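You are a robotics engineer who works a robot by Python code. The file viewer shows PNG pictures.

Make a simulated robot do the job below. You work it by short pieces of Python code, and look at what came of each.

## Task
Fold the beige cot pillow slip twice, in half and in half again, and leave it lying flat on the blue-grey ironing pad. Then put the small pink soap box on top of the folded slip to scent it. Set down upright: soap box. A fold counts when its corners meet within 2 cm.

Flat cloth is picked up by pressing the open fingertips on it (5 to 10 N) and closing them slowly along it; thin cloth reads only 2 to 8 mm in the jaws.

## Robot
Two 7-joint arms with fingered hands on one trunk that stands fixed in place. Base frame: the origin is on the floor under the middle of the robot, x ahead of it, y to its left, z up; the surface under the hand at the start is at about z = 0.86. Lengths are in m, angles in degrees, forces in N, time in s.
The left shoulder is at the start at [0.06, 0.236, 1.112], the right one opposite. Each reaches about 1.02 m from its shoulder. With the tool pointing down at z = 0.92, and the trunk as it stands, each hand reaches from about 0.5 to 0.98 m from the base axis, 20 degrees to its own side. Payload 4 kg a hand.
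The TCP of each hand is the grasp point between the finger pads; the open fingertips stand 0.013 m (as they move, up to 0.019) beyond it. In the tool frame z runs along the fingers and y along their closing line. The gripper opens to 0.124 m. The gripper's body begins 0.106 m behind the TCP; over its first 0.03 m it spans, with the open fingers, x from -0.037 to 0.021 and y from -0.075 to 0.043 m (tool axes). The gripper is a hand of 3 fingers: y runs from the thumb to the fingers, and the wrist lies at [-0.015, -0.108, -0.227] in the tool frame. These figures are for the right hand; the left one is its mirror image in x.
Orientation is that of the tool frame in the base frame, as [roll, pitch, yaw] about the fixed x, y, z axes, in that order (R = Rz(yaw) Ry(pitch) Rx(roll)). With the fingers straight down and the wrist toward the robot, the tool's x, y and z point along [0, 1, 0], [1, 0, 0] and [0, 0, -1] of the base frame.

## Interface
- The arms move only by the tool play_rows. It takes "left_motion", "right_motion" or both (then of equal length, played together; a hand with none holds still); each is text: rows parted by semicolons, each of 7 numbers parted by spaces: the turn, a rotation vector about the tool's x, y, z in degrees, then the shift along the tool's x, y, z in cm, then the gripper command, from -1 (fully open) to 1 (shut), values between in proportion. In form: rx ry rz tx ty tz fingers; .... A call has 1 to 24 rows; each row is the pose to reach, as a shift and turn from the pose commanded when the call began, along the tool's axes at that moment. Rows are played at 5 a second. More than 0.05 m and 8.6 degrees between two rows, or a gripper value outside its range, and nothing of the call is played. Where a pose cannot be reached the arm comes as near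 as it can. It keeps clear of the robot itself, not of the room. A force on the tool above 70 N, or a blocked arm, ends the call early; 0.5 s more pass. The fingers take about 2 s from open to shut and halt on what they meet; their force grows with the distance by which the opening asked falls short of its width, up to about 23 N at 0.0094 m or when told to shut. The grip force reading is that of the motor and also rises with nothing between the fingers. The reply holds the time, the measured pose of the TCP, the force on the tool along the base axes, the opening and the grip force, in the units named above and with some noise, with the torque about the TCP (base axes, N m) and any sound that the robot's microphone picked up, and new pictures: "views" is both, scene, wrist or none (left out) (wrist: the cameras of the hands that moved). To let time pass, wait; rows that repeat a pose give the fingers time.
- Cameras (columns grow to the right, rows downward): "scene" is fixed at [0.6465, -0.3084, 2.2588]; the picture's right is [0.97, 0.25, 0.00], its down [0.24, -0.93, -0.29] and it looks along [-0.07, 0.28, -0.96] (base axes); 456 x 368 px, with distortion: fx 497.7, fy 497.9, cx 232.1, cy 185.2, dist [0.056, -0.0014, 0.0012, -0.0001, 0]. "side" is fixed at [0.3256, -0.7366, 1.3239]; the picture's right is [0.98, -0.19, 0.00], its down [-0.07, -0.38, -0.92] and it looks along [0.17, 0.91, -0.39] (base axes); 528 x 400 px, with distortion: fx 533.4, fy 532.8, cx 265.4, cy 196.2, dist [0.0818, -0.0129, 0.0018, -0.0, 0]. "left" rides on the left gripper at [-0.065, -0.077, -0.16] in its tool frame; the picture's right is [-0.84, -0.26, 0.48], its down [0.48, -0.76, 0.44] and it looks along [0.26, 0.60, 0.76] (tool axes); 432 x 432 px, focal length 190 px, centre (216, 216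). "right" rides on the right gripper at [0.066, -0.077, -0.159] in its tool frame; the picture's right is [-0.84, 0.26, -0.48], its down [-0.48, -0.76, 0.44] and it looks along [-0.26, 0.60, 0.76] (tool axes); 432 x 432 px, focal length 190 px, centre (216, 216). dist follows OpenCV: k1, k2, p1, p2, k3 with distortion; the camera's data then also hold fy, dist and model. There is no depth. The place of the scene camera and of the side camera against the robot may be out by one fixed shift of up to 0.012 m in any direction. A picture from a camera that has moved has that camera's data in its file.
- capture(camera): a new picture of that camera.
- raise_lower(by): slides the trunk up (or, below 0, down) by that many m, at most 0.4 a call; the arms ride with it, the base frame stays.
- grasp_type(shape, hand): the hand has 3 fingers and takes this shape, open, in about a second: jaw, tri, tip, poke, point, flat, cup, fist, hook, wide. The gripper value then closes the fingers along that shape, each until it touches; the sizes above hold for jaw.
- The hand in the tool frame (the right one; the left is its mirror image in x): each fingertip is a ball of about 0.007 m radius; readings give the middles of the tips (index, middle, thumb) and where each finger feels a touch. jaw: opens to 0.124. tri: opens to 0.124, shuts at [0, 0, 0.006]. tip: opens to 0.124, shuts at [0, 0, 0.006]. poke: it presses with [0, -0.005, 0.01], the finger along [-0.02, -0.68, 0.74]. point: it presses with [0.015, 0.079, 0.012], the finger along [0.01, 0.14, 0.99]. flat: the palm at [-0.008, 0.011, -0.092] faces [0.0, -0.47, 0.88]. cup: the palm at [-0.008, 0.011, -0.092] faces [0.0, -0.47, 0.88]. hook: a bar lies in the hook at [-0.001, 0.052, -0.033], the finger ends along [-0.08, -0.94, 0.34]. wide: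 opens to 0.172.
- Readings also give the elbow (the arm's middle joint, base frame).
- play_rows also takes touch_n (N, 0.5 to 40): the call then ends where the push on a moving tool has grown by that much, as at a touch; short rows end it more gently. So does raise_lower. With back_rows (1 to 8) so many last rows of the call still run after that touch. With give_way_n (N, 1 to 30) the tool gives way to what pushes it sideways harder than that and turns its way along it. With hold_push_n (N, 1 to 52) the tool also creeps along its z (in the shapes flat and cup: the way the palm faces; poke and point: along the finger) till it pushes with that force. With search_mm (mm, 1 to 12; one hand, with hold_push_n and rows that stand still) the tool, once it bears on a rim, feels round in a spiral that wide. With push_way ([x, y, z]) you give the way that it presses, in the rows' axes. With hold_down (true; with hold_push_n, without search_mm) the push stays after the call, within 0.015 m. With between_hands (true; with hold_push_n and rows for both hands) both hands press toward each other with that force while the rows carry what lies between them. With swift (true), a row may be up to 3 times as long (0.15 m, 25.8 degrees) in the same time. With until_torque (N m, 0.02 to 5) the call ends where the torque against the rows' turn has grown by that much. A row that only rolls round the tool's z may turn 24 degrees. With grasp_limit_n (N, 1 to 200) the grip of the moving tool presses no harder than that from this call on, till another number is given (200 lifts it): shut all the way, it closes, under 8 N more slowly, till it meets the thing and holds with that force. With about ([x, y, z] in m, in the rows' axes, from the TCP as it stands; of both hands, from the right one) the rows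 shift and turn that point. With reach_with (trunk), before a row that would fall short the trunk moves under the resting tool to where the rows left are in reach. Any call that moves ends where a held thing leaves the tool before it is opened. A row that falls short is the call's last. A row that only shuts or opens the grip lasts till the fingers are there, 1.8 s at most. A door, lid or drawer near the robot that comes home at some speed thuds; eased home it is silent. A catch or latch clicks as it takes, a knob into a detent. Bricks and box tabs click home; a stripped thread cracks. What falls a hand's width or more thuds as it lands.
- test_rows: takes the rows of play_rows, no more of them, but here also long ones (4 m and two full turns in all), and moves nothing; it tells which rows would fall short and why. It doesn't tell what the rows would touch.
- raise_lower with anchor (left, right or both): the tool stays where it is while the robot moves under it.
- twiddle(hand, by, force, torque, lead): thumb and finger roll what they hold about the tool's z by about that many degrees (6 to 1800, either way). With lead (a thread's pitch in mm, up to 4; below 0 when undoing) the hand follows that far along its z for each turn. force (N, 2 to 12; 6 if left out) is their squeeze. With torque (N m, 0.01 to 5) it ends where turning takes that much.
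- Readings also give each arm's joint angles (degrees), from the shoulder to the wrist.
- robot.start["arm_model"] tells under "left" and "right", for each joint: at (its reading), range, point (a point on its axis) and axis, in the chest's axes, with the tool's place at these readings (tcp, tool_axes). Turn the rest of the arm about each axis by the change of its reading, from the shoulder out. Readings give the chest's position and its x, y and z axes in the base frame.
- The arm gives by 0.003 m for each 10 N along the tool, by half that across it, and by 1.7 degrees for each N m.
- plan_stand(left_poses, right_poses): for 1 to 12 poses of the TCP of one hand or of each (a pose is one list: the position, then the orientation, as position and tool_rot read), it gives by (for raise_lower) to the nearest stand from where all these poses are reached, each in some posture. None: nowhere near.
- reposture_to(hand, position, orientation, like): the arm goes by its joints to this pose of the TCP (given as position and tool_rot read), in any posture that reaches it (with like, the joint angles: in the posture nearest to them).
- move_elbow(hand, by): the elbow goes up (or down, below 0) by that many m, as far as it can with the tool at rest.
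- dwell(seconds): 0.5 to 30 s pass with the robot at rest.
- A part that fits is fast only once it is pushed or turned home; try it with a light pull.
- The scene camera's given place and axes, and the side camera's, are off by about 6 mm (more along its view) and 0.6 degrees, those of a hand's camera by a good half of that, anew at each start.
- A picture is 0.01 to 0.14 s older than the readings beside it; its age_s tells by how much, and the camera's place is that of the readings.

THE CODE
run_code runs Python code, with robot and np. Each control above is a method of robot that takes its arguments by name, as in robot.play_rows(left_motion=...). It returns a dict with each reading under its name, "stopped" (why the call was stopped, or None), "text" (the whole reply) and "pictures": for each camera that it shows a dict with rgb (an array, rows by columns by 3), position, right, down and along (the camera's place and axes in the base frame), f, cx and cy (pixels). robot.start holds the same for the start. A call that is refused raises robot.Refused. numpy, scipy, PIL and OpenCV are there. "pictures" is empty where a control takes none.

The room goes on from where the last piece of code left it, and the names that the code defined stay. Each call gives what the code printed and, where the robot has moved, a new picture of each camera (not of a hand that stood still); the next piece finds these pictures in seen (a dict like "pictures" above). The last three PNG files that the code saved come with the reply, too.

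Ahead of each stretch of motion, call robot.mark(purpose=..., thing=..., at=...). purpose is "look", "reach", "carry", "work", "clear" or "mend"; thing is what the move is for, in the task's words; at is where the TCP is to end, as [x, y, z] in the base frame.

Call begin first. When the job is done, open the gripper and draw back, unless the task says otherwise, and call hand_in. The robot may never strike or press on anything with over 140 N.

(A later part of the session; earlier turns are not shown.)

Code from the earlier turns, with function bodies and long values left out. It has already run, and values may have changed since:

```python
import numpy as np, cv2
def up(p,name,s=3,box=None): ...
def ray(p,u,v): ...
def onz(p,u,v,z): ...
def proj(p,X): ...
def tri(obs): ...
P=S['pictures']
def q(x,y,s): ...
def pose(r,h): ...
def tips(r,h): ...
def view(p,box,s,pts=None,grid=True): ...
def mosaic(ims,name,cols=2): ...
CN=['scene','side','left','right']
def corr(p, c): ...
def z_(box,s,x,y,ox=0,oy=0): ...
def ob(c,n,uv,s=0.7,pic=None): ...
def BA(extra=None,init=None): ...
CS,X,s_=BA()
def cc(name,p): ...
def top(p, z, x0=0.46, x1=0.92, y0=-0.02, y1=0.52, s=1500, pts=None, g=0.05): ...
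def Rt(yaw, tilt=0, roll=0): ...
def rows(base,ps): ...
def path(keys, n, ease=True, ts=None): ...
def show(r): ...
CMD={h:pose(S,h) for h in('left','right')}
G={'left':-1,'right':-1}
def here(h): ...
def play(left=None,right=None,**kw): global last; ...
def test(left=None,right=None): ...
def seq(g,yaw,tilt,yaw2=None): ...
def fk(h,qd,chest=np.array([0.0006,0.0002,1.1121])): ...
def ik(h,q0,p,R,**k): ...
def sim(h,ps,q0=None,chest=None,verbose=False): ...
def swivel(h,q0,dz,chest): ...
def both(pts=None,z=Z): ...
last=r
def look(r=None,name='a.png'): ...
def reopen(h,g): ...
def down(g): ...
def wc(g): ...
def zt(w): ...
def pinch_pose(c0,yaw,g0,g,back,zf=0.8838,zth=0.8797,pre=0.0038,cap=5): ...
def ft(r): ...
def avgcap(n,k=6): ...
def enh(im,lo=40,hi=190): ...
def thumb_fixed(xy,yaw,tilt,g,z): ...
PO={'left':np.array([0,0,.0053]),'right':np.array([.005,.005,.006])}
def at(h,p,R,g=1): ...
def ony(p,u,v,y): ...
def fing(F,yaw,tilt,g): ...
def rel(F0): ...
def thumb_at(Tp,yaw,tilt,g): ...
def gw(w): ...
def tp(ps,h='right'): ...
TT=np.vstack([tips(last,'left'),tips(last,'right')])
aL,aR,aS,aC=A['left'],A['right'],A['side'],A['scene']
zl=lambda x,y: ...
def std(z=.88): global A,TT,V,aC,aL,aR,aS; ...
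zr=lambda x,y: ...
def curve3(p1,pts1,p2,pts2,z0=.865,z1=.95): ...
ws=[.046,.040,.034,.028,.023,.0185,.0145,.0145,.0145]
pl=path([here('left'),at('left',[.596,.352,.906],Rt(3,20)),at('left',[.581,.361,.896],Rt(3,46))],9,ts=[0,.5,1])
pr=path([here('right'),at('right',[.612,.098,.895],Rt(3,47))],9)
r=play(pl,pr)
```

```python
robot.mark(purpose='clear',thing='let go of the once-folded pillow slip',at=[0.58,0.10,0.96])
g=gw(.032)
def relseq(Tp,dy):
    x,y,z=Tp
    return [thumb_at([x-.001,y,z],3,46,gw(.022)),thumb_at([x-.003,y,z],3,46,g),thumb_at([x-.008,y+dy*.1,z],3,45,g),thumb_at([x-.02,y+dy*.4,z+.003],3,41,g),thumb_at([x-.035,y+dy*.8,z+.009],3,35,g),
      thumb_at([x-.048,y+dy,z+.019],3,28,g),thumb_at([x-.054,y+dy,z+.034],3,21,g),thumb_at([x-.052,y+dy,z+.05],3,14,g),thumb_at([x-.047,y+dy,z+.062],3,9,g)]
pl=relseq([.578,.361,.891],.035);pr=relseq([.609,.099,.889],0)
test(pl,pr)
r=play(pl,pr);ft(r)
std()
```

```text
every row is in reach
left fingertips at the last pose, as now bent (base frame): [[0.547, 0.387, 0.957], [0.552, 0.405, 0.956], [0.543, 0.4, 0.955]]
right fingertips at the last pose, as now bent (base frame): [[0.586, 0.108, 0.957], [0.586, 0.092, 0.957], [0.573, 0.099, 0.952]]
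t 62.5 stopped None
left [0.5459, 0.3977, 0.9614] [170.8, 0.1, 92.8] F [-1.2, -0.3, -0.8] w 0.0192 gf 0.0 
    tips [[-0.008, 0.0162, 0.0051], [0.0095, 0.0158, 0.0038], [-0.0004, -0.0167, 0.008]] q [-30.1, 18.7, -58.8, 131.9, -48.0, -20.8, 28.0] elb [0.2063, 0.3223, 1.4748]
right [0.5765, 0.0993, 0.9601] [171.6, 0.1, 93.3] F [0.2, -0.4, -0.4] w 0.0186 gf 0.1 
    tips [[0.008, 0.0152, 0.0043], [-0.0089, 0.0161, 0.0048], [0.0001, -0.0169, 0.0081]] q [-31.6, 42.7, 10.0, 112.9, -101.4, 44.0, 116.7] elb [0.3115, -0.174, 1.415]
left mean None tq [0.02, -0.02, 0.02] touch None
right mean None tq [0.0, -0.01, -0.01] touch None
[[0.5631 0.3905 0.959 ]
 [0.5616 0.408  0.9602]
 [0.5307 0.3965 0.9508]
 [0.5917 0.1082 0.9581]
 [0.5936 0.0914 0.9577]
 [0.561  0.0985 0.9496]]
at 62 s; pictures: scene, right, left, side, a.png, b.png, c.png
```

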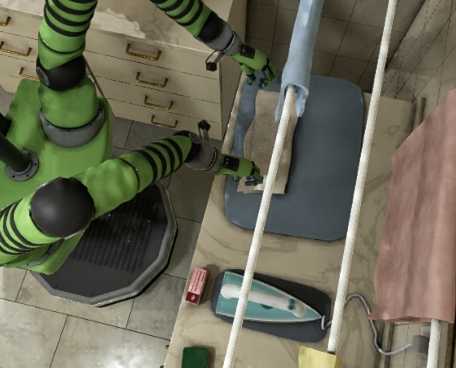

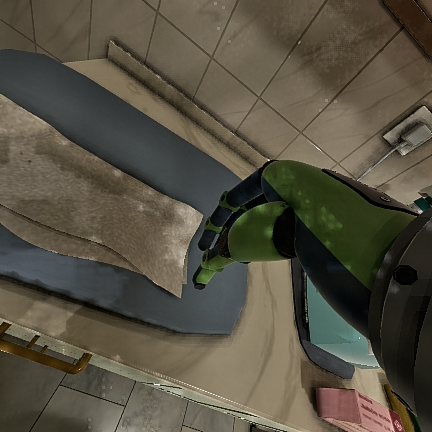

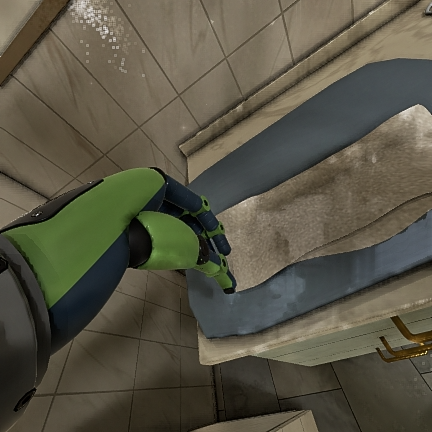

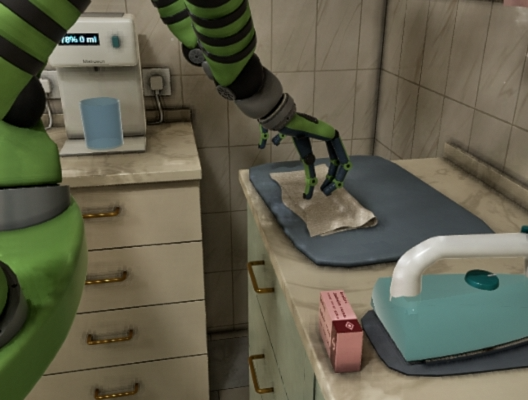

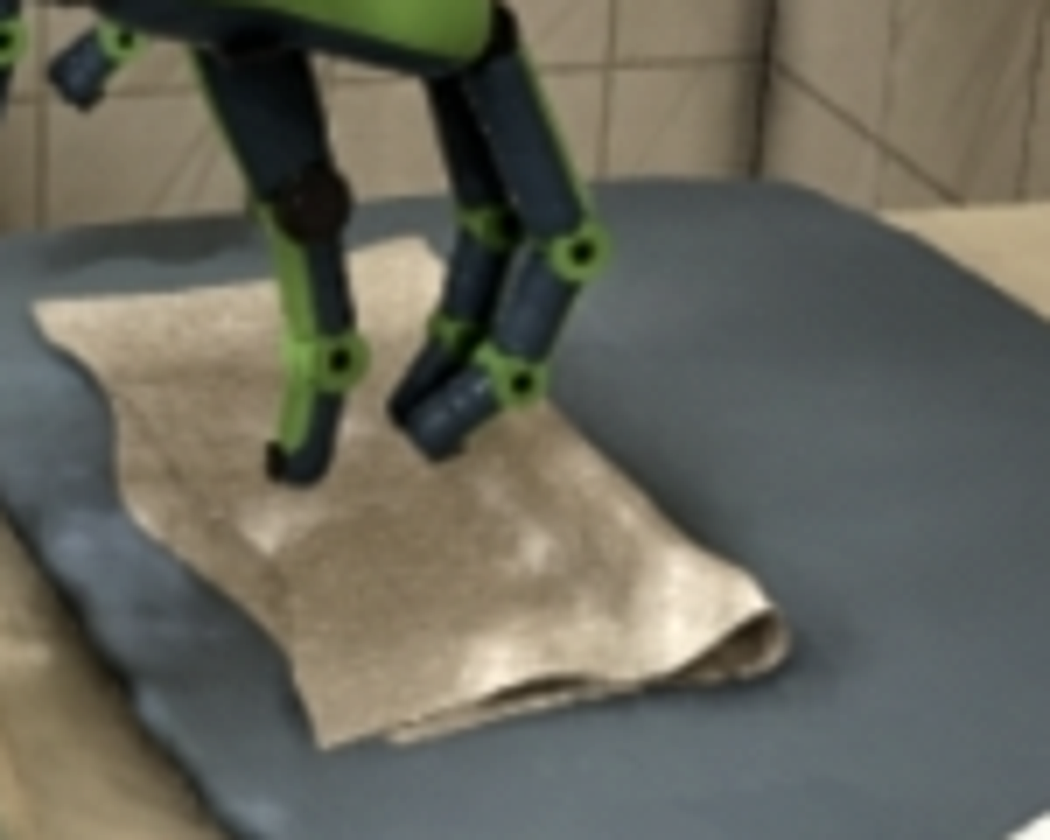

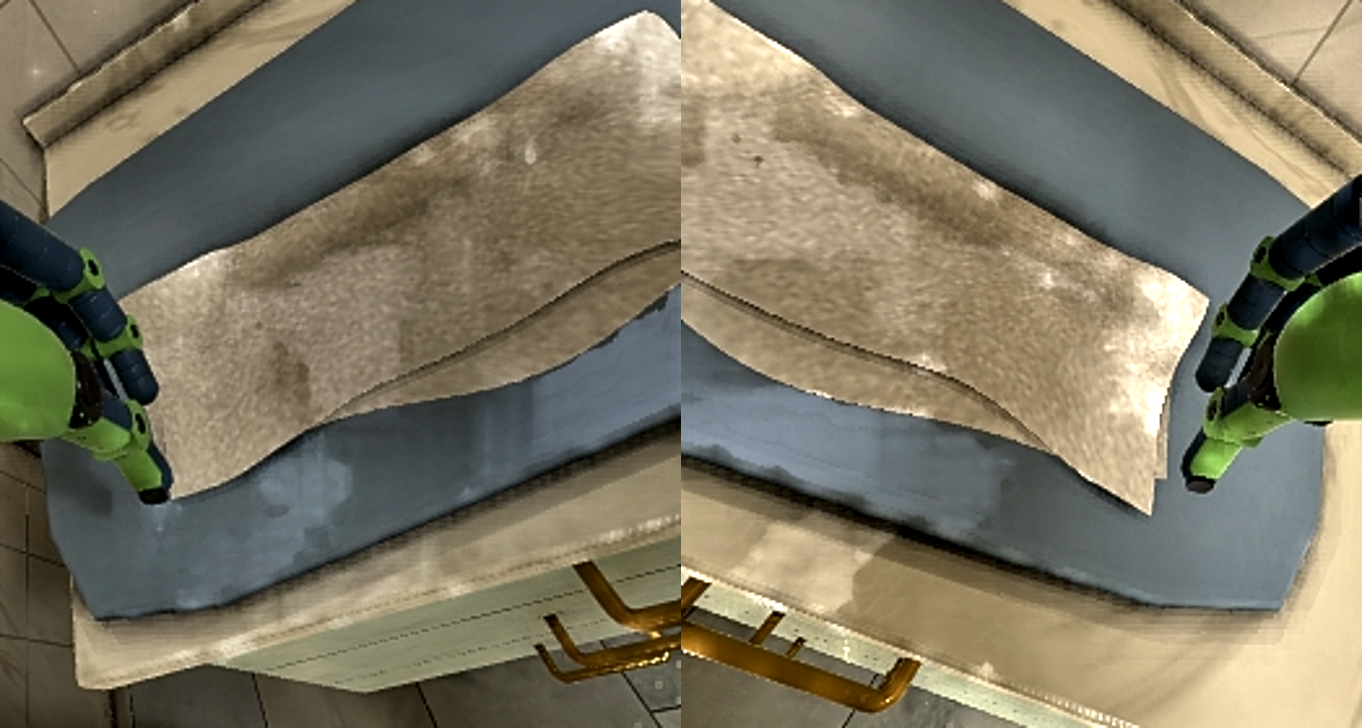

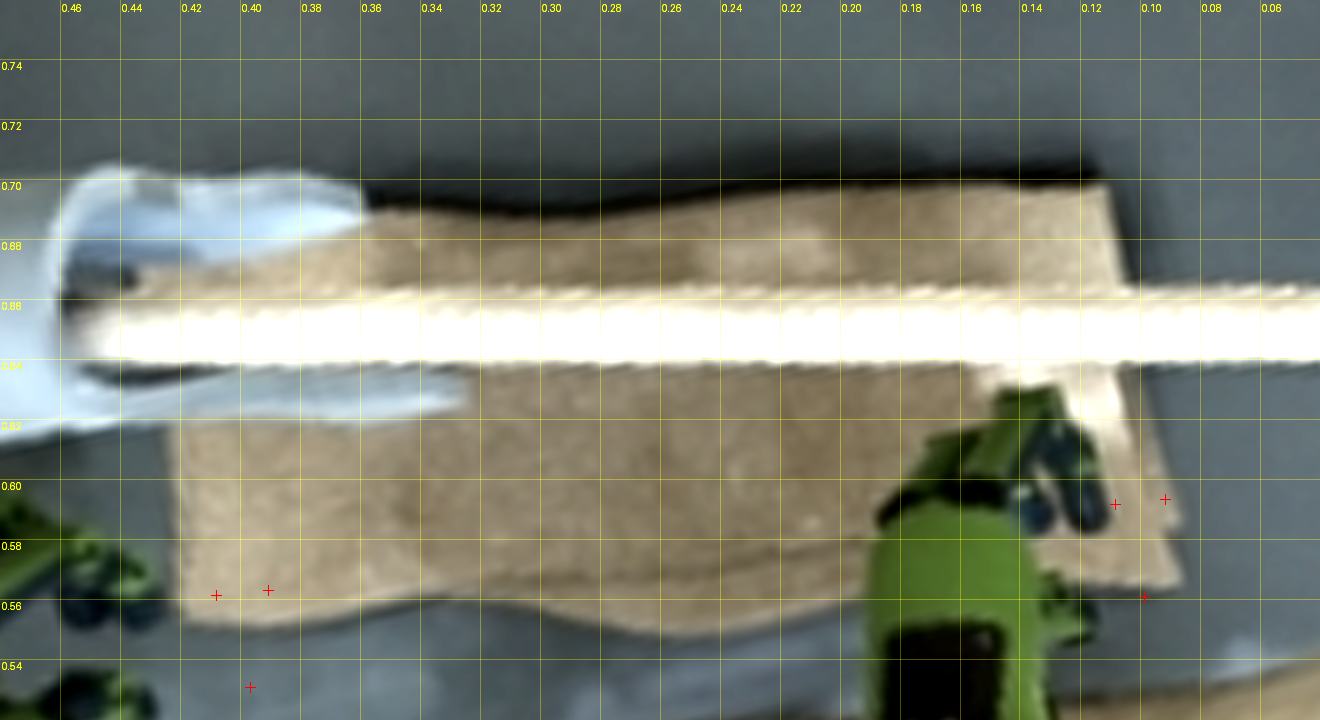

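```python
A={n:avgcap(n,4) for n in CN};aL,aR,aS,aC=A['left'],A['right'],A['side'],A['scene']
mosaic([enh(top(aL,.873,.52,.74,.24,.46,3000,list(TT),.02),10,190),enh(top(aR,.873,.52,.74,.06,.28,3000,list(TT),.02),10,170)],'a.png')
enh(view(aS,(295,190,385,245),14),10,210).save('b.png')
for z in(1.4,1.5,1.55,1.6,1.7): print(z,'rail1',onz(aC,*q(685,1090,3),z)[0].round(3),'rail2',onz(aC,*q(995,1040,3),z)[0].round(3),'rail3',onz(aC,*q(1300,1050,3),z)[0].round(3),'towel top',onz(aC,*q(875,260,3),z)[1].round(3))
for z in(1.3,1.35,1.4,1.45): print(z,onz(aC,*q(832,365,3),z),onz(aC,*q(897,349,3),z))
print(proj(aS,[[.64,.08,1.3],[.64,.2,1.3],[.64,.3,1.28]]))
```

```text
1.4 rail1 0.651 rail2 0.807 rail3 0.965 towel top 0.163
1.5 rail1 0.65 rail2 0.788 rail3 0.928 towel top 0.108
1.55 rail1 0.65 rail2 0.779 rail3 0.91 towel top 0.08
1.6 rail1 0.65 rail2 0.77 rail3 0.891 towel top 0.052
1.7 rail1 0.65 rail2 0.751 rail3 0.854 towel top -0.003
1.3 [0.6371 0.1326 1.3   ] [0.6785 0.1551 1.3   ]
1.35 [0.6377 0.1094 1.35  ] [0.6769 0.1307 1.35  ]
1.4 [0.6382 0.0861 1.4   ] [0.6753 0.1063 1.4   ]
1.45 [0.6388 0.0629 1.45  ] [0.6737 0.0819 1.45  ]
[[371.1555 -21.0647]
 [345.4848 -22.4498]
 [327.8284 -11.6321]]
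at 62 s; pictures: a.png, b.png
```

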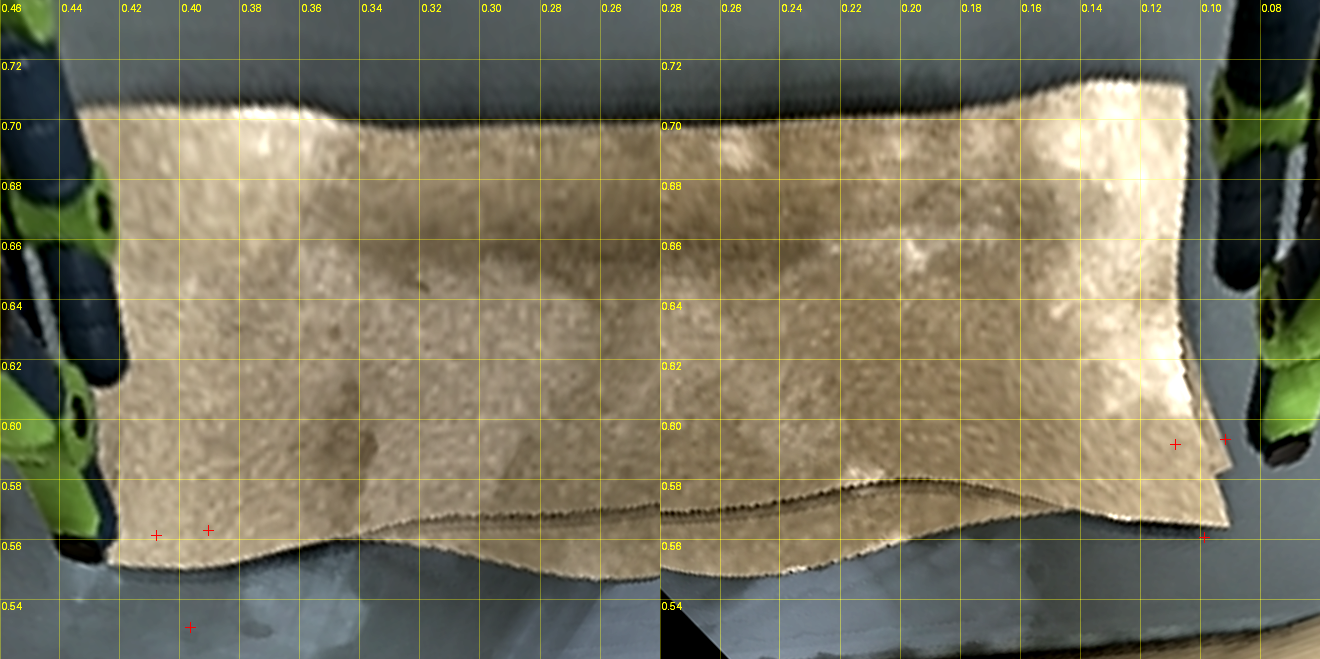

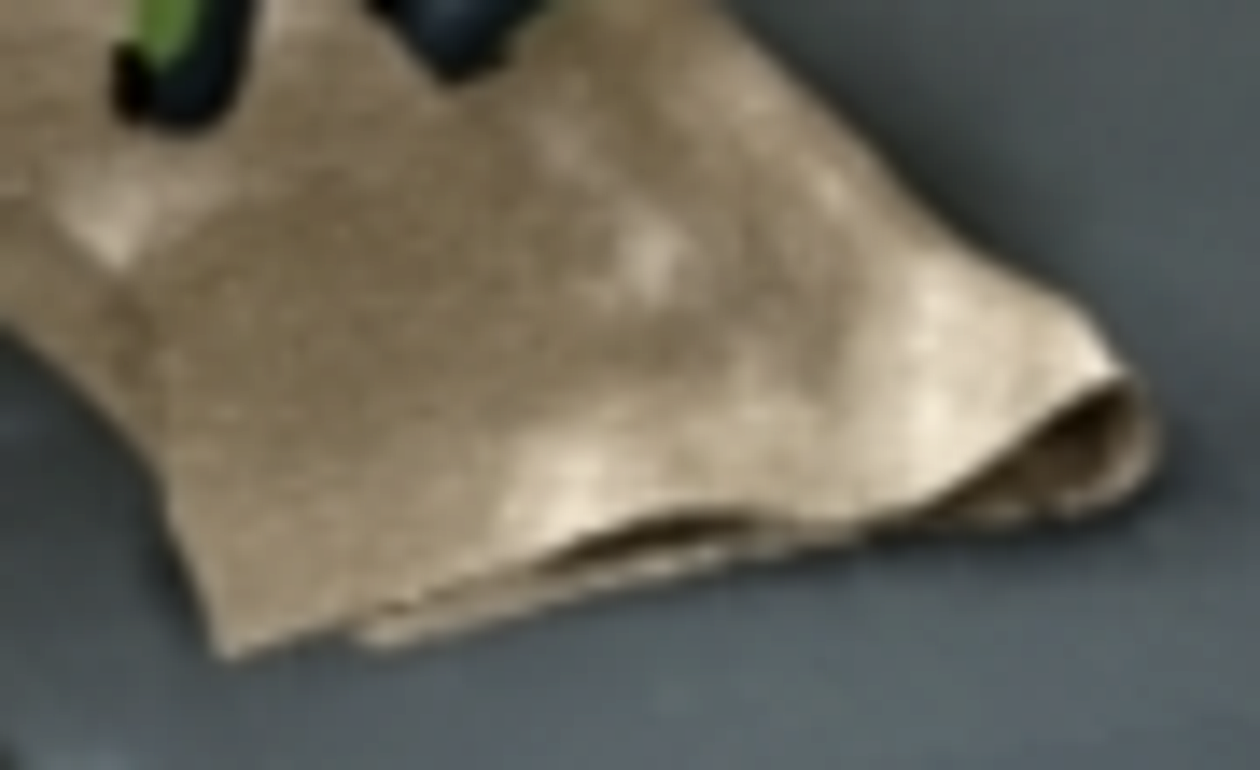

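```python
Y2=-85
ks=[here('left'),([.625,.29,.95],Rt(Y2,0),0),([.625,.258,.885],Rt(Y2,-4),0),([.625,.29,.885],Rt(Y2,-12),1),([.625,.29,1.04],Rt(Y2,-12),1),([.633,.2,.96],Rt(Y2,-18),1),([.641,.11,.89],Rt(Y2,-22),1),([.645,.07,.93],Rt(Y2,-15),.5)]
ps=[]
for a,b in zip(ks[:-1],ks[1:]): ps+=path([a,b],3,ease=False)
o=sim('left',ps,verbose=True)
test(ps,None)
```

```text
[0.57 0.36 0.96] [-17.  22. -46. 121. -97. -30.  53.] [0.24 0.34 1.46] [0.46 0.43 1.17]
[0.6  0.33 0.95] [ -16.   32.  -45.  107. -119.  -49.   56.] [0.29 0.31 1.43] [0.54 0.43 1.18]
[0.62 0.29 0.95] [ -14.   42.  -41.   91. -133.  -67.   52.] [0.34 0.29 1.39] [0.63 0.4  1.18]
[0.62 0.28 0.93] [ -15.   44.  -40.   92. -132.  -64.   51.] [0.35 0.28 1.38] [0.63 0.38 1.16]
[0.62 0.27 0.91] [ -16.   45.  -40.   93. -131.  -61.   50.] [0.36 0.27 1.38] [0.63 0.37 1.14]
[0.62 0.26 0.88] [ -16.   47.  -39.   94. -130.  -59.   50.] [0.37 0.26 1.37] [0.63 0.35 1.12]
[0.62 0.27 0.88] [ -17.   48.  -41.   94. -132.  -58.   51.] [0.37 0.26 1.37] [0.63 0.35 1.12]
[0.62 0.28 0.88] [ -18.   48.  -42.   93. -133.  -57.   52.] [0.37 0.25 1.37] [0.63 0.35 1.13]
[0.62 0.29 0.88] [ -19.   48.  -43.   93. -135.  -56.   53.] [0.37 0.25 1.37] [0.63 0.35 1.13]
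[0.62 0.29 0.94] [ -23.   44.  -46.   92. -138.  -60.   57.] [0.35 0.24 1.39] [0.63 0.35 1.18]
[0.62 0.29 0.99] [ -26.   41.  -49.   90. -141.  -65.   61.] [0.32 0.24 1.41] [0.63 0.35 1.23]
[0.62 0.29 1.04] [ -29.   38.  -51.   87. -144.  -70.   65.] [0.31 0.25 1.43] [0.63 0.35 1.28]
[0.63 0.26 1.01] [ -31.   41.  -50.   90. -143.  -65.   67.] [0.31 0.22 1.42] [0.64 0.31 1.26]
[0.63 0.23 0.99] [ -33.   44.  -49.   91. -142.  -61.   68.] [0.32 0.2  1.41] [0.64 0.27 1.23]
[0.63 0.2  0.96] [ -35.   47.  -48.   92. -141.  -58.   70.] [0.33 0.18 1.4 ] [0.65 0.23 1.21]
[0.64 0.17 0.94] [ -36.   51.  -47.   91. -140.  -55.   72.] [0.34 0.16 1.39] [0.65 0.2  1.19]
[0.64 0.14 0.91] [ -38.   54.  -46.   90. -139.  -53.   74.] [0.34 0.13 1.37] [0.65 0.16 1.16]
[0.64 0.11 0.89] [ -39.   58.  -45.   89. -138.  -51.   77.] [0.35 0.11 1.36] [0.65 0.13 1.14]
[0.64 0.1  0.9 ] [ -39.   57.  -44.   88. -137.  -52.   77.] [0.35 0.12 1.36] [0.66 0.12 1.15]
[0.64 0.08 0.92] [ -39.   56.  -43.   88. -136.  -53.   77.] [0.34 0.12 1.37] [0.66 0.12 1.17]
[0.64 0.07 0.93] [ -39.   55.  -42.   87. -135.  -54.   77.] [0.34 0.12 1.37] [0.66 0.12 1.18]
every row is in reach
left fingertips at the last pose, as now bent (base frame): [[0.638, 0.056, 0.92], [0.655, 0.057, 0.921], [0.643, 0.089, 0.925]]
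at 62 s; pictures: scene, side
```

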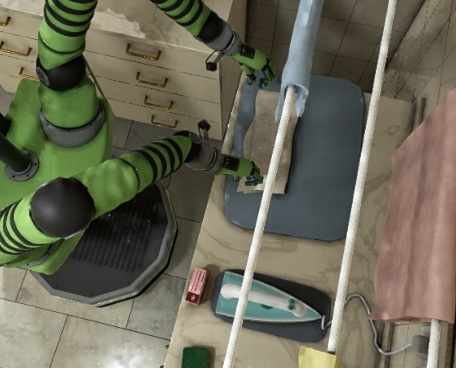

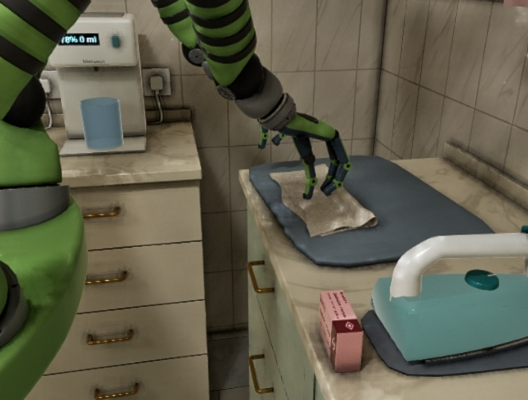

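```python
g=G['right']
robot.mark(purpose='work',thing='smooth the crease of the pillow slip at its right end',at=[0.715,0.127,0.895])
ks=[here('right'),thumb_at([.635,.124,.912],3,16,g),thumb_at([.659,.127,.8885],3,18,g)]
pr=path(ks,6,ts=[0,.6,1],ease=False)+[thumb_at([x,.127,z],3,18,g) for x,z in[(.668,.887),(.677,.886),(.686,.8845),(.695,.8835),(.701,.883),(.703,.887),(.70,.90),(.692,.92)]]
r=play(None,pr);ft(r)
std(.875)
```

```text
t 65.8 stopped None
left [0.5462, 0.3977, 0.9611] [170.8, 0.1, 92.8] F [0.3, -0.5, -0.1] w 0.0192 gf 0.1 
    tips [[-0.008, 0.0162, 0.0051], [0.0095, 0.0158, 0.0038], [-0.0004, -0.0167, 0.008]] q [-30.1, 18.6, -58.7, 131.9, -48.0, -20.7, 28.0] elb [0.2018, 0.3206, 1.4746]
right [0.7052, 0.1271, 0.93] [162.4, -0.2, 93.1] F [0.2, 0.2, -0.1] w 0.0181 gf 0.1 
    tips [[0.008, 0.0152, 0.0043], [-0.0089, 0.0161, 0.0048], [-0.0003, -0.0163, 0.0081]] q [-30.1, 55.9, 5.2, 94.5, -113.6, 41.9, 120.4] elb [0.3617, -0.1354, 1.3524]
left mean None tq [-0.01, 0.01, 0.02] touch None
right mean None tq [0.01, -0.01, -0.01] touch None
[[0.5634 0.3905 0.9587]
 [0.5619 0.408  0.9599]
 [0.531  0.3965 0.9505]
 [0.7205 0.1359 0.9305]
 [0.7225 0.1191 0.9303]
 [0.6921 0.1261 0.9173]]
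at 66 s; pictures: scene, right, side, a.png, b.png, c.png
```

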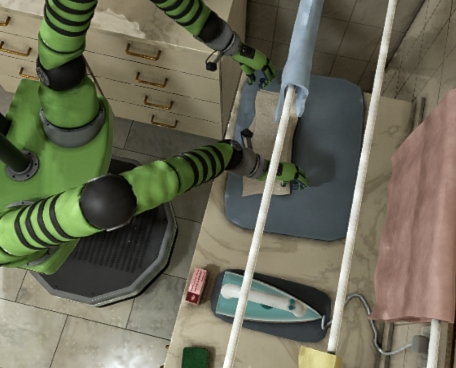

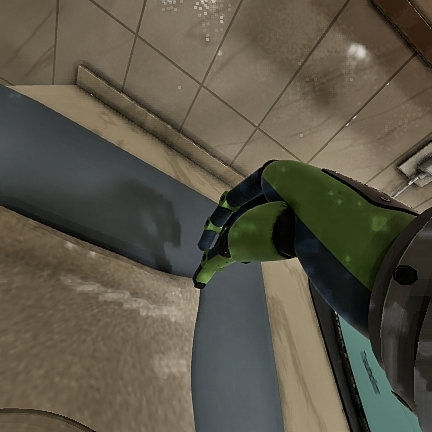

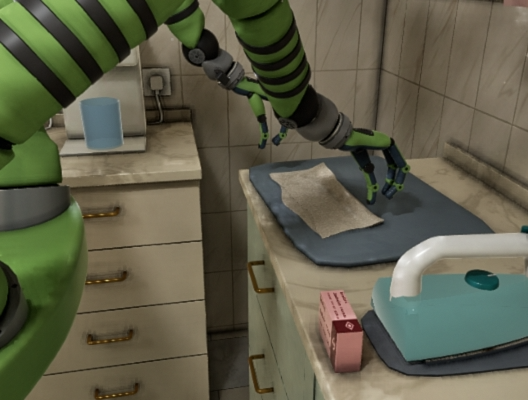

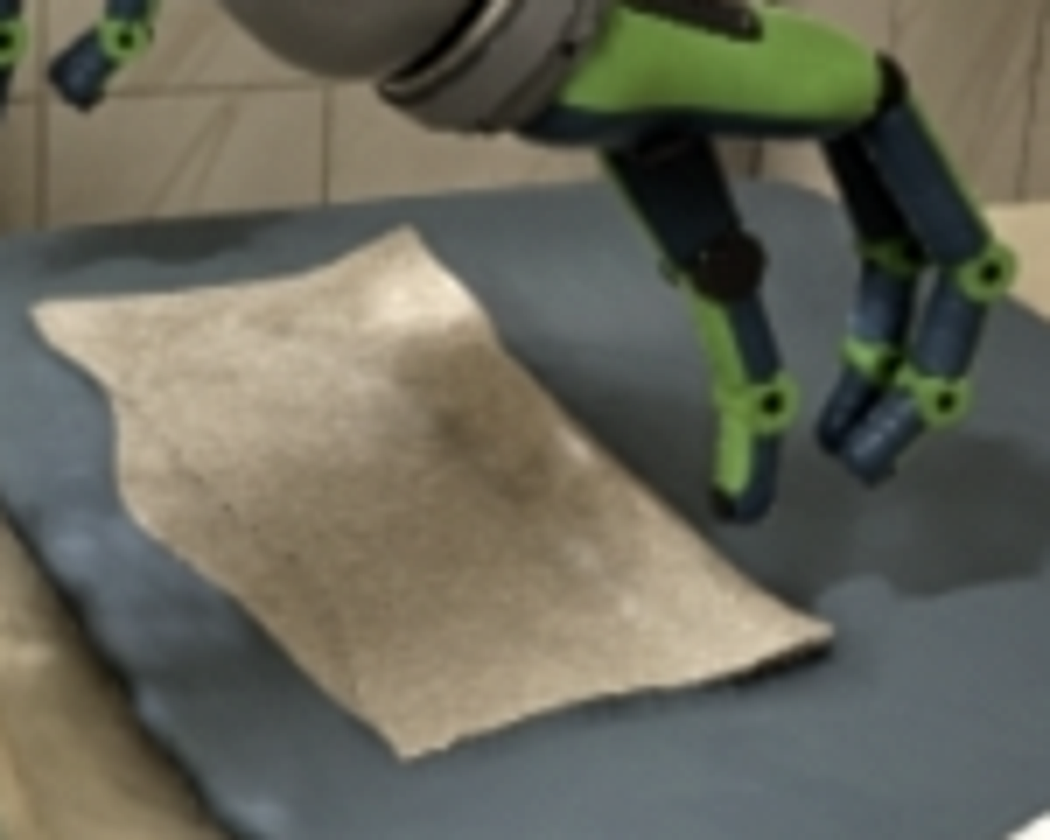

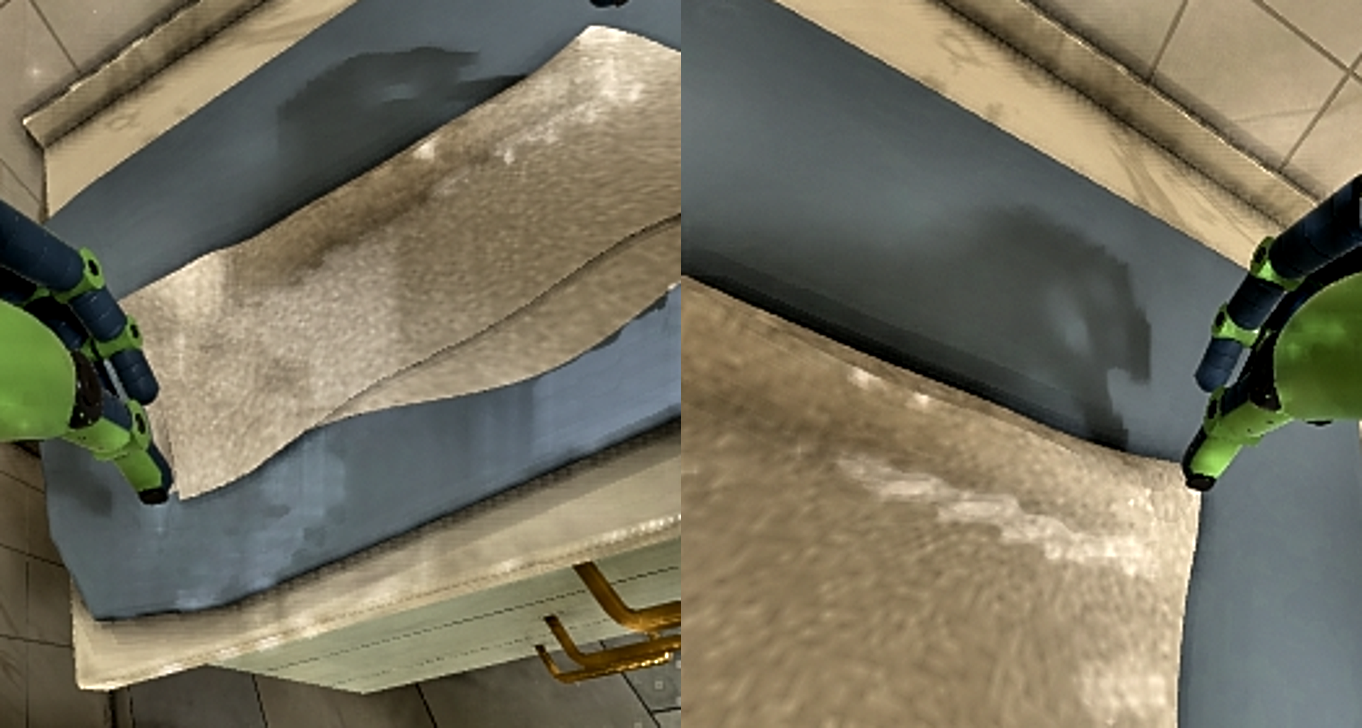

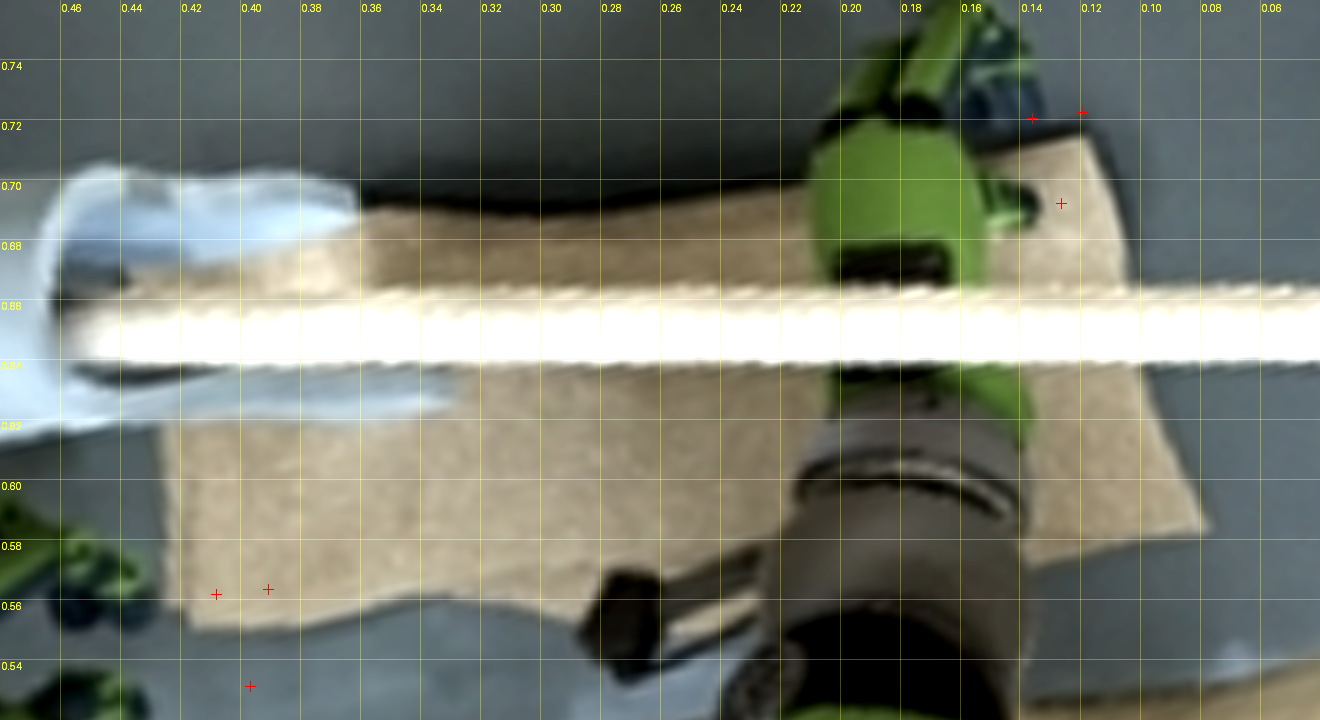

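```python
c0,s0,r0=cc('scene',P['scene']),cc('side',P['side']),cc('right',P['right'])
print('iron rear left top',tri([(c0,*q(678,817,3)),(s0,*z_((230,140),4,598,552))]))
print('iron rear right bottom',tri([(c0,*q(650,935,3)),(s0,*z_((230,140),4,708,882))]))
for z in(.92,.96,.99): print('handle rear',z,onz(c0,*q(662,872,3),z))
for y in(-.2,-.215): print('handle',ony(s0,*z_((230,140),4,640,610),y),ony(s0,*z_((230,140),4,690,465),y),ony(s0,*z_((230,140),4,830,382),y),'body',ony(s0,*z_((230,140),4,600,720),y))
BX=np.mean([X[k] for k in('b1','b2','b3','b4')],0);print(BX)
for t in(15,22,28):
    gb=fing([BX[0]+.0157+.007+.006,BX[1],.909],-2.7,t,gw(.064));hv=(gb[0]+[0,0,.08],gb[1],gb[2])
    ps=path([here('right'),hv],6)+[gb];o=sim('right',ps);print(t,gb[0],np.round(o[-2][0]),np.round(o[-1][0]),o[-1][1]);test(None,ps)
```

```text
iron rear left top (array([ 0.5937, -0.151 ,  0.9287]), [0.0012, 0.0012])
iron rear right bottom (array([ 0.5925, -0.2516,  0.8736]), [0.0017, 0.0017])
handle rear 0.92 [ 0.5901 -0.1988  0.92  ]
handle rear 0.96 [ 0.5918 -0.2022  0.96  ]
handle rear 0.99 [ 0.5931 -0.2047  0.99  ]
handle [ 0.5887 -0.2     0.9375] [ 0.6004 -0.2     0.9889] [ 0.6432 -0.2     1.0139] body [ 0.5786 -0.2     0.8969]
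handle [ 0.5815 -0.215   0.9481] [ 0.5928 -0.215   0.9981] [ 0.6345 -0.215   1.0223] body [ 0.5717 -0.215   0.9085]
[ 0.5238 -0.2003  0.9191]
15 [ 0.5203 -0.1988  0.9055] [ -10.   12.   -1.  145. -141.   36.  139.] [  -4.   26.   -0.  146. -156.   49.  152.] [ 0.2703 -0.3371  1.4356]
every row is in reach
right fingertips at the last pose, as now bent (base frame): [[0.537, -0.192, 0.904], [0.537, -0.209, 0.904], [0.507, -0.199, 0.893]]
22 [ 0.521  -0.1989  0.9016] [  -9.   15.   -1.  149. -153.   48.  149.] [  -4.   30.   -2.  149. -163.   61.  158.] [ 0.2941 -0.3303  1.4211]
right hand would fall short: row 6, 7 (row 6: joint 4 at its end (1 is at the shoulder); short by 0.025 m and 1.0 degrees; the last pose is in reach with the trunk moved by 0.1 m; with reach_with the robot looks for a place from which the rows are in reach)
right fingertips at the last pose, as now bent (base frame): [[0.538, -0.192, 0.902], [0.537, -0.209, 0.902], [0.509, -0.199, 0.887]]
28 [ 0.5219 -0.1989  0.8984] [  -9.   18.   -2.  152. -159.   58.  155.] [  -5.   35.   -3.  151. -168.   73.  162.] [ 0.3195 -0.321   1.403 ]
right hand would fall short: row 5, 6, 7 (row 5: joint 4 at its end (1 is at the shoulder); short by 0.009 m and 0.0 degrees; the last pose is in reach with the trunk moved by 0.1 m; with reach_with the robot looks for a place from which the rows are in reach)
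right fingertips at the last pose, as now bent (base frame): [[0.539, -0.192, 0.9], [0.538, -0.209, 0.9], [0.511, -0.199, 0.883]]
at 66 s; pictures: scene, side
```

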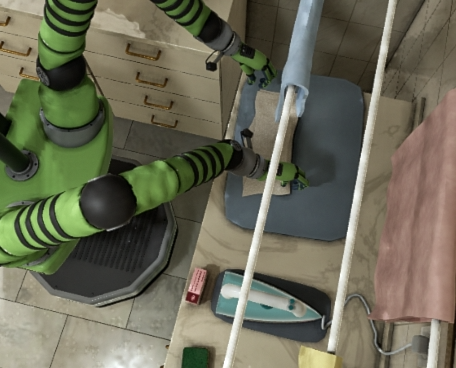

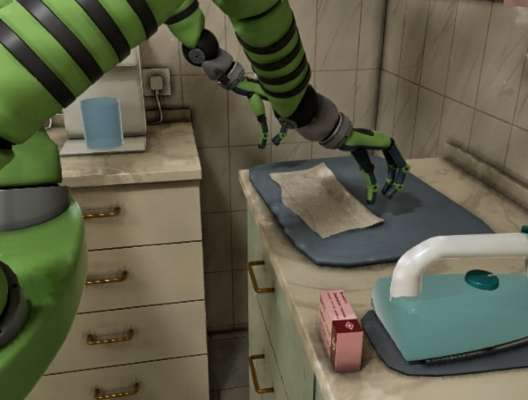

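```python
Y2=-85;PC=np.array([.620,.2565]);w2=.063;g2=gw(w2)
robot.mark(purpose='reach',thing='middle of the once-folded pillow slip',at=[0.62,0.2565,0.905])
pl=path([here('left'),([.60,.30,.945],Rt(-52,0),.45),([*PC,.905],Rt(Y2,-4.6),g2)],16,ts=[0,.6,1],ease=False)
pr=path([here('right'),([.695,.03,1.0],Rt(2,15),.6),([.665,-.13,1.085],Rt(-2,10),.3)],16,ts=[0,.42,1])
test(pl,pr)
r=play(pl,pr);ft(r)
A={n:avgcap(n,3) for n in CN};aL,aR,aS,aC=A['left'],A['right'],A['side'],A['scene']
TT=tips(last,'left');print(TT)
mosaic([enh(top(aL,.874,.52,.74,.05,.46,3000,list(TT),.02),10,190),enh(top(aC,.874,.52,.74,.05,.46,3000,list(TT),.02),10,190)],'a.png',1)
```

```text
every row is in reach
left fingertips at the last pose, as now bent (base frame): [[0.614, 0.241, 0.897], [0.631, 0.242, 0.898], [0.619, 0.275, 0.897]]
right fingertips at the last pose, as now bent (base frame): [[0.683, -0.123, 1.081], [0.682, -0.14, 1.081], [0.652, -0.13, 1.073]]
t 70.1 stopped None
left [0.6205, 0.2579, 0.9025] [-175.4, -0.3, 4.9] F [0.3, 0.3, 0.3] w 0.0485 gf 0.0 
    tips [[-0.0082, 0.0314, 0.0045], [0.0095, 0.0314, 0.0044], [-0.0003, -0.0323, 0.0059]] q [-17.2, 44.1, -38.6, 95.4, -132.9, -57.8, 51.9] elb [0.3536, 0.2661, 1.3833]
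right [0.6657, -0.1307, 1.0836] [170.2, -0.4, 88.2] F [0.9, 0.4, 0.6] w 0.0433 gf 0.0 
    tips [[0.0084, 0.0278, 0.0057], [-0.0093, 0.0285, 0.0049], [-0.0006, -0.03, 0.0073]] q [-15.5, 21.1, 3.0, 111.1, -83.9, 28.8, 82.2] elb [0.2318, -0.3071, 1.4654]
left mean None tq [0.02, -0.01, -0.01] touch None
right mean None tq [0.01, -0.02, 0.05] touch None
[[0.615  0.2264 0.8955]
 [0.6326 0.2279 0.8956]
 [0.6174 0.2904 0.8992]]
at 70 s; pictures: scene, right, left, side, a.png
```

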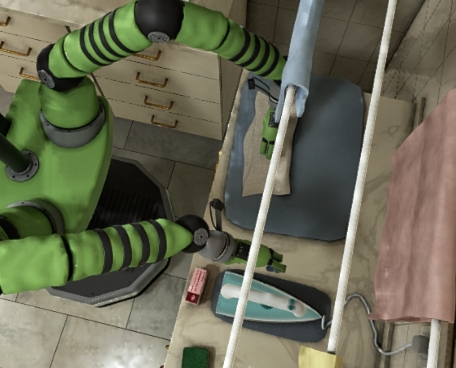

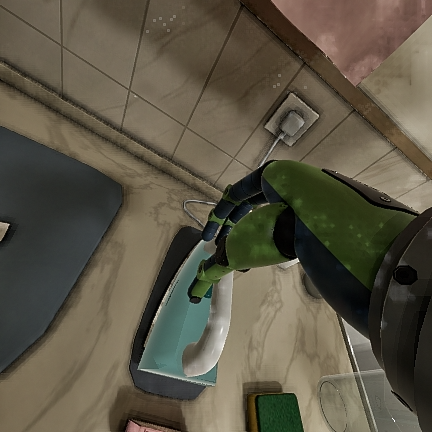

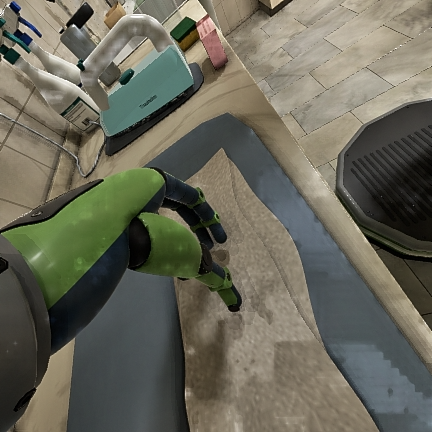

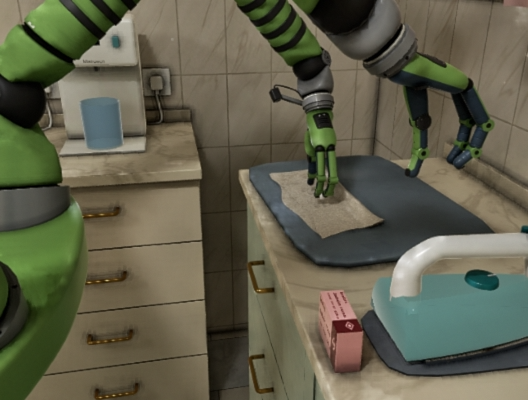

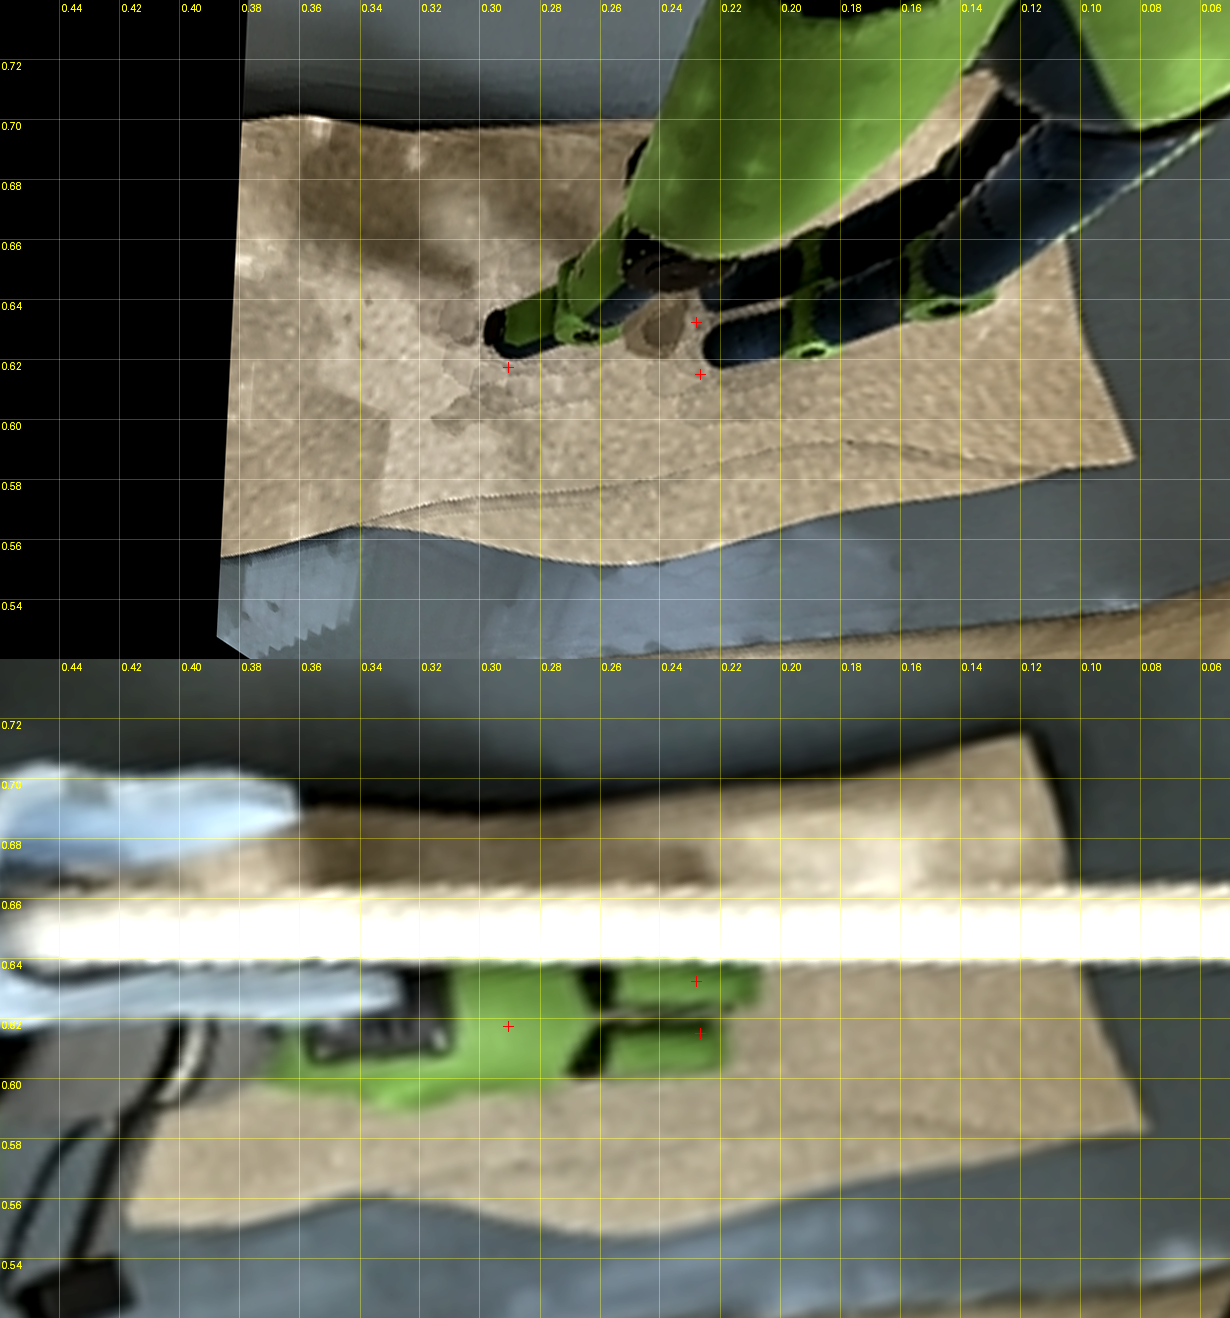

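```python
robot.mark(purpose='work',thing='pinch up the middle of the pillow slip',at=[0.618,0.279,0.887])
PC=np.array([.620,.255])
r=play([([*PC,z],Rt(Y2,-4.6),g2) for z in(.897,.892,.889,.886,.883)],None,touch_n=3);ft(r)
p0,R0=CMD['left'];thl=(p0+R0@np.array([0,-w2/2,zt(w2)]))[:2];z0=p0[2];print(thl,z0)
pl=[thumb_fixed(thl,Y2,-4.8,g2,z0)]*4
for g in np.linspace(g2,1,14)[1:]:
    t=np.interp(wc(g),[.0145,.03,.048,.063],[-11.5,-10,-7,-4.8])
    pl.append(thumb_fixed(thl,Y2,t,g,z0))
pl+=[pl[-1]]*3
r=play(pl,None,hold_push_n=7);ft(r)
def std2(z=.874):
    global A,TT,aL,aR,aS,aC
    A={n:avgcap(n,2) for n in CN};aL,aR,aS,aC=A['left'],A['right'],A['side'],A['scene']
    TT=tips(last,'left');print(TT)
    enh(view(aS,(255,110,415,250),7),0,200).save('a.png')
    enh(view(aL,(110,110,400,432),3.5),10,190).save('b.png')
    enh(top(aC,z,.50,.76,.04,.48,3000,list(TT),.02),10,190).save('c.png')
std2()
```

```text
t 71.7 stopped stopped in row 5 (left hand): the force on the tool changed by as much as was asked; the commanded pose now lies on the row's line, as far along as the tool got
left [0.6211, 0.2555, 0.8882] [-175.6, -0.4, 4.8] F [-1.0, 1.7, 2.6] w 0.0485 gf 0.0 
    tips [[-0.0082, 0.0314, 0.0045], [0.0095, 0.0314, 0.0044], [-0.0003, -0.0323, 0.0059]] q [-16.3, 45.4, -37.8, 95.5, -131.8, -56.8, 50.6] elb [0.3591, 0.2638, 1.3747]
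right [0.6656, -0.1307, 1.0835] [170.2, -0.4, 88.2] F [0.6, 1.0, 0.7] w 0.0433 gf 0.2 
    tips [[0.0084, 0.0278, 0.0057], [-0.0093, 0.0285, 0.0049], [-0.0006, -0.03, 0.0073]] q [-15.5, 21.1, 3.0, 111.1, -83.9, 28.8, 82.2] elb [0.2349, -0.3106, 1.4635]
left mean None tq [-0.06, 0.02, -0.01] touch None
right mean None tq [-0.02, -0.01, -0.01] touch None
[0.6185 0.2873] 0.8882
t 76.3 stopped None
left [0.6191, 0.2796, 0.8854] [-168.4, 0.5, 4.9] F [-1.5, 0.2, 6.0] w 0.0001 gf 22.7 
    tips [[-0.0071, 0.0066, 0.0051], [0.0089, 0.0049, 0.0053], [0.0011, -0.0066, 0.0074]] q [-19.6, 46.7, -42.0, 95.0, -136.2, -55.2, 54.3] elb [0.3594, 0.2476, 1.3764]
right [0.6656, -0.1307, 1.0837] [170.2, -0.4, 88.2] F [-0.6, 0.2, -0.5] w 0.0433 gf 0.0 
    tips [[0.0084, 0.0278, 0.0057], [-0.0093, 0.0285, 0.0049], [-0.0006, -0.03, 0.0073]] q [-15.5, 21.2, 3.0, 111.0, -83.9, 28.8, 82.2] elb [0.2349, -0.3106, 1.4635]
left mean [-0.46, -1.18, 5.75] tq [0.06, -0.03, 0.03] touch None
right mean [0.09, -0.02, 0.12] tq [0.03, 0.02, -0.01] touch None
[[0.6124 0.2736 0.8791]
 [0.6282 0.2766 0.8791]
 [0.6195 0.2876 0.8795]]
at 76 s; pictures: scene, left, side, a.png, b.png, c.png
```

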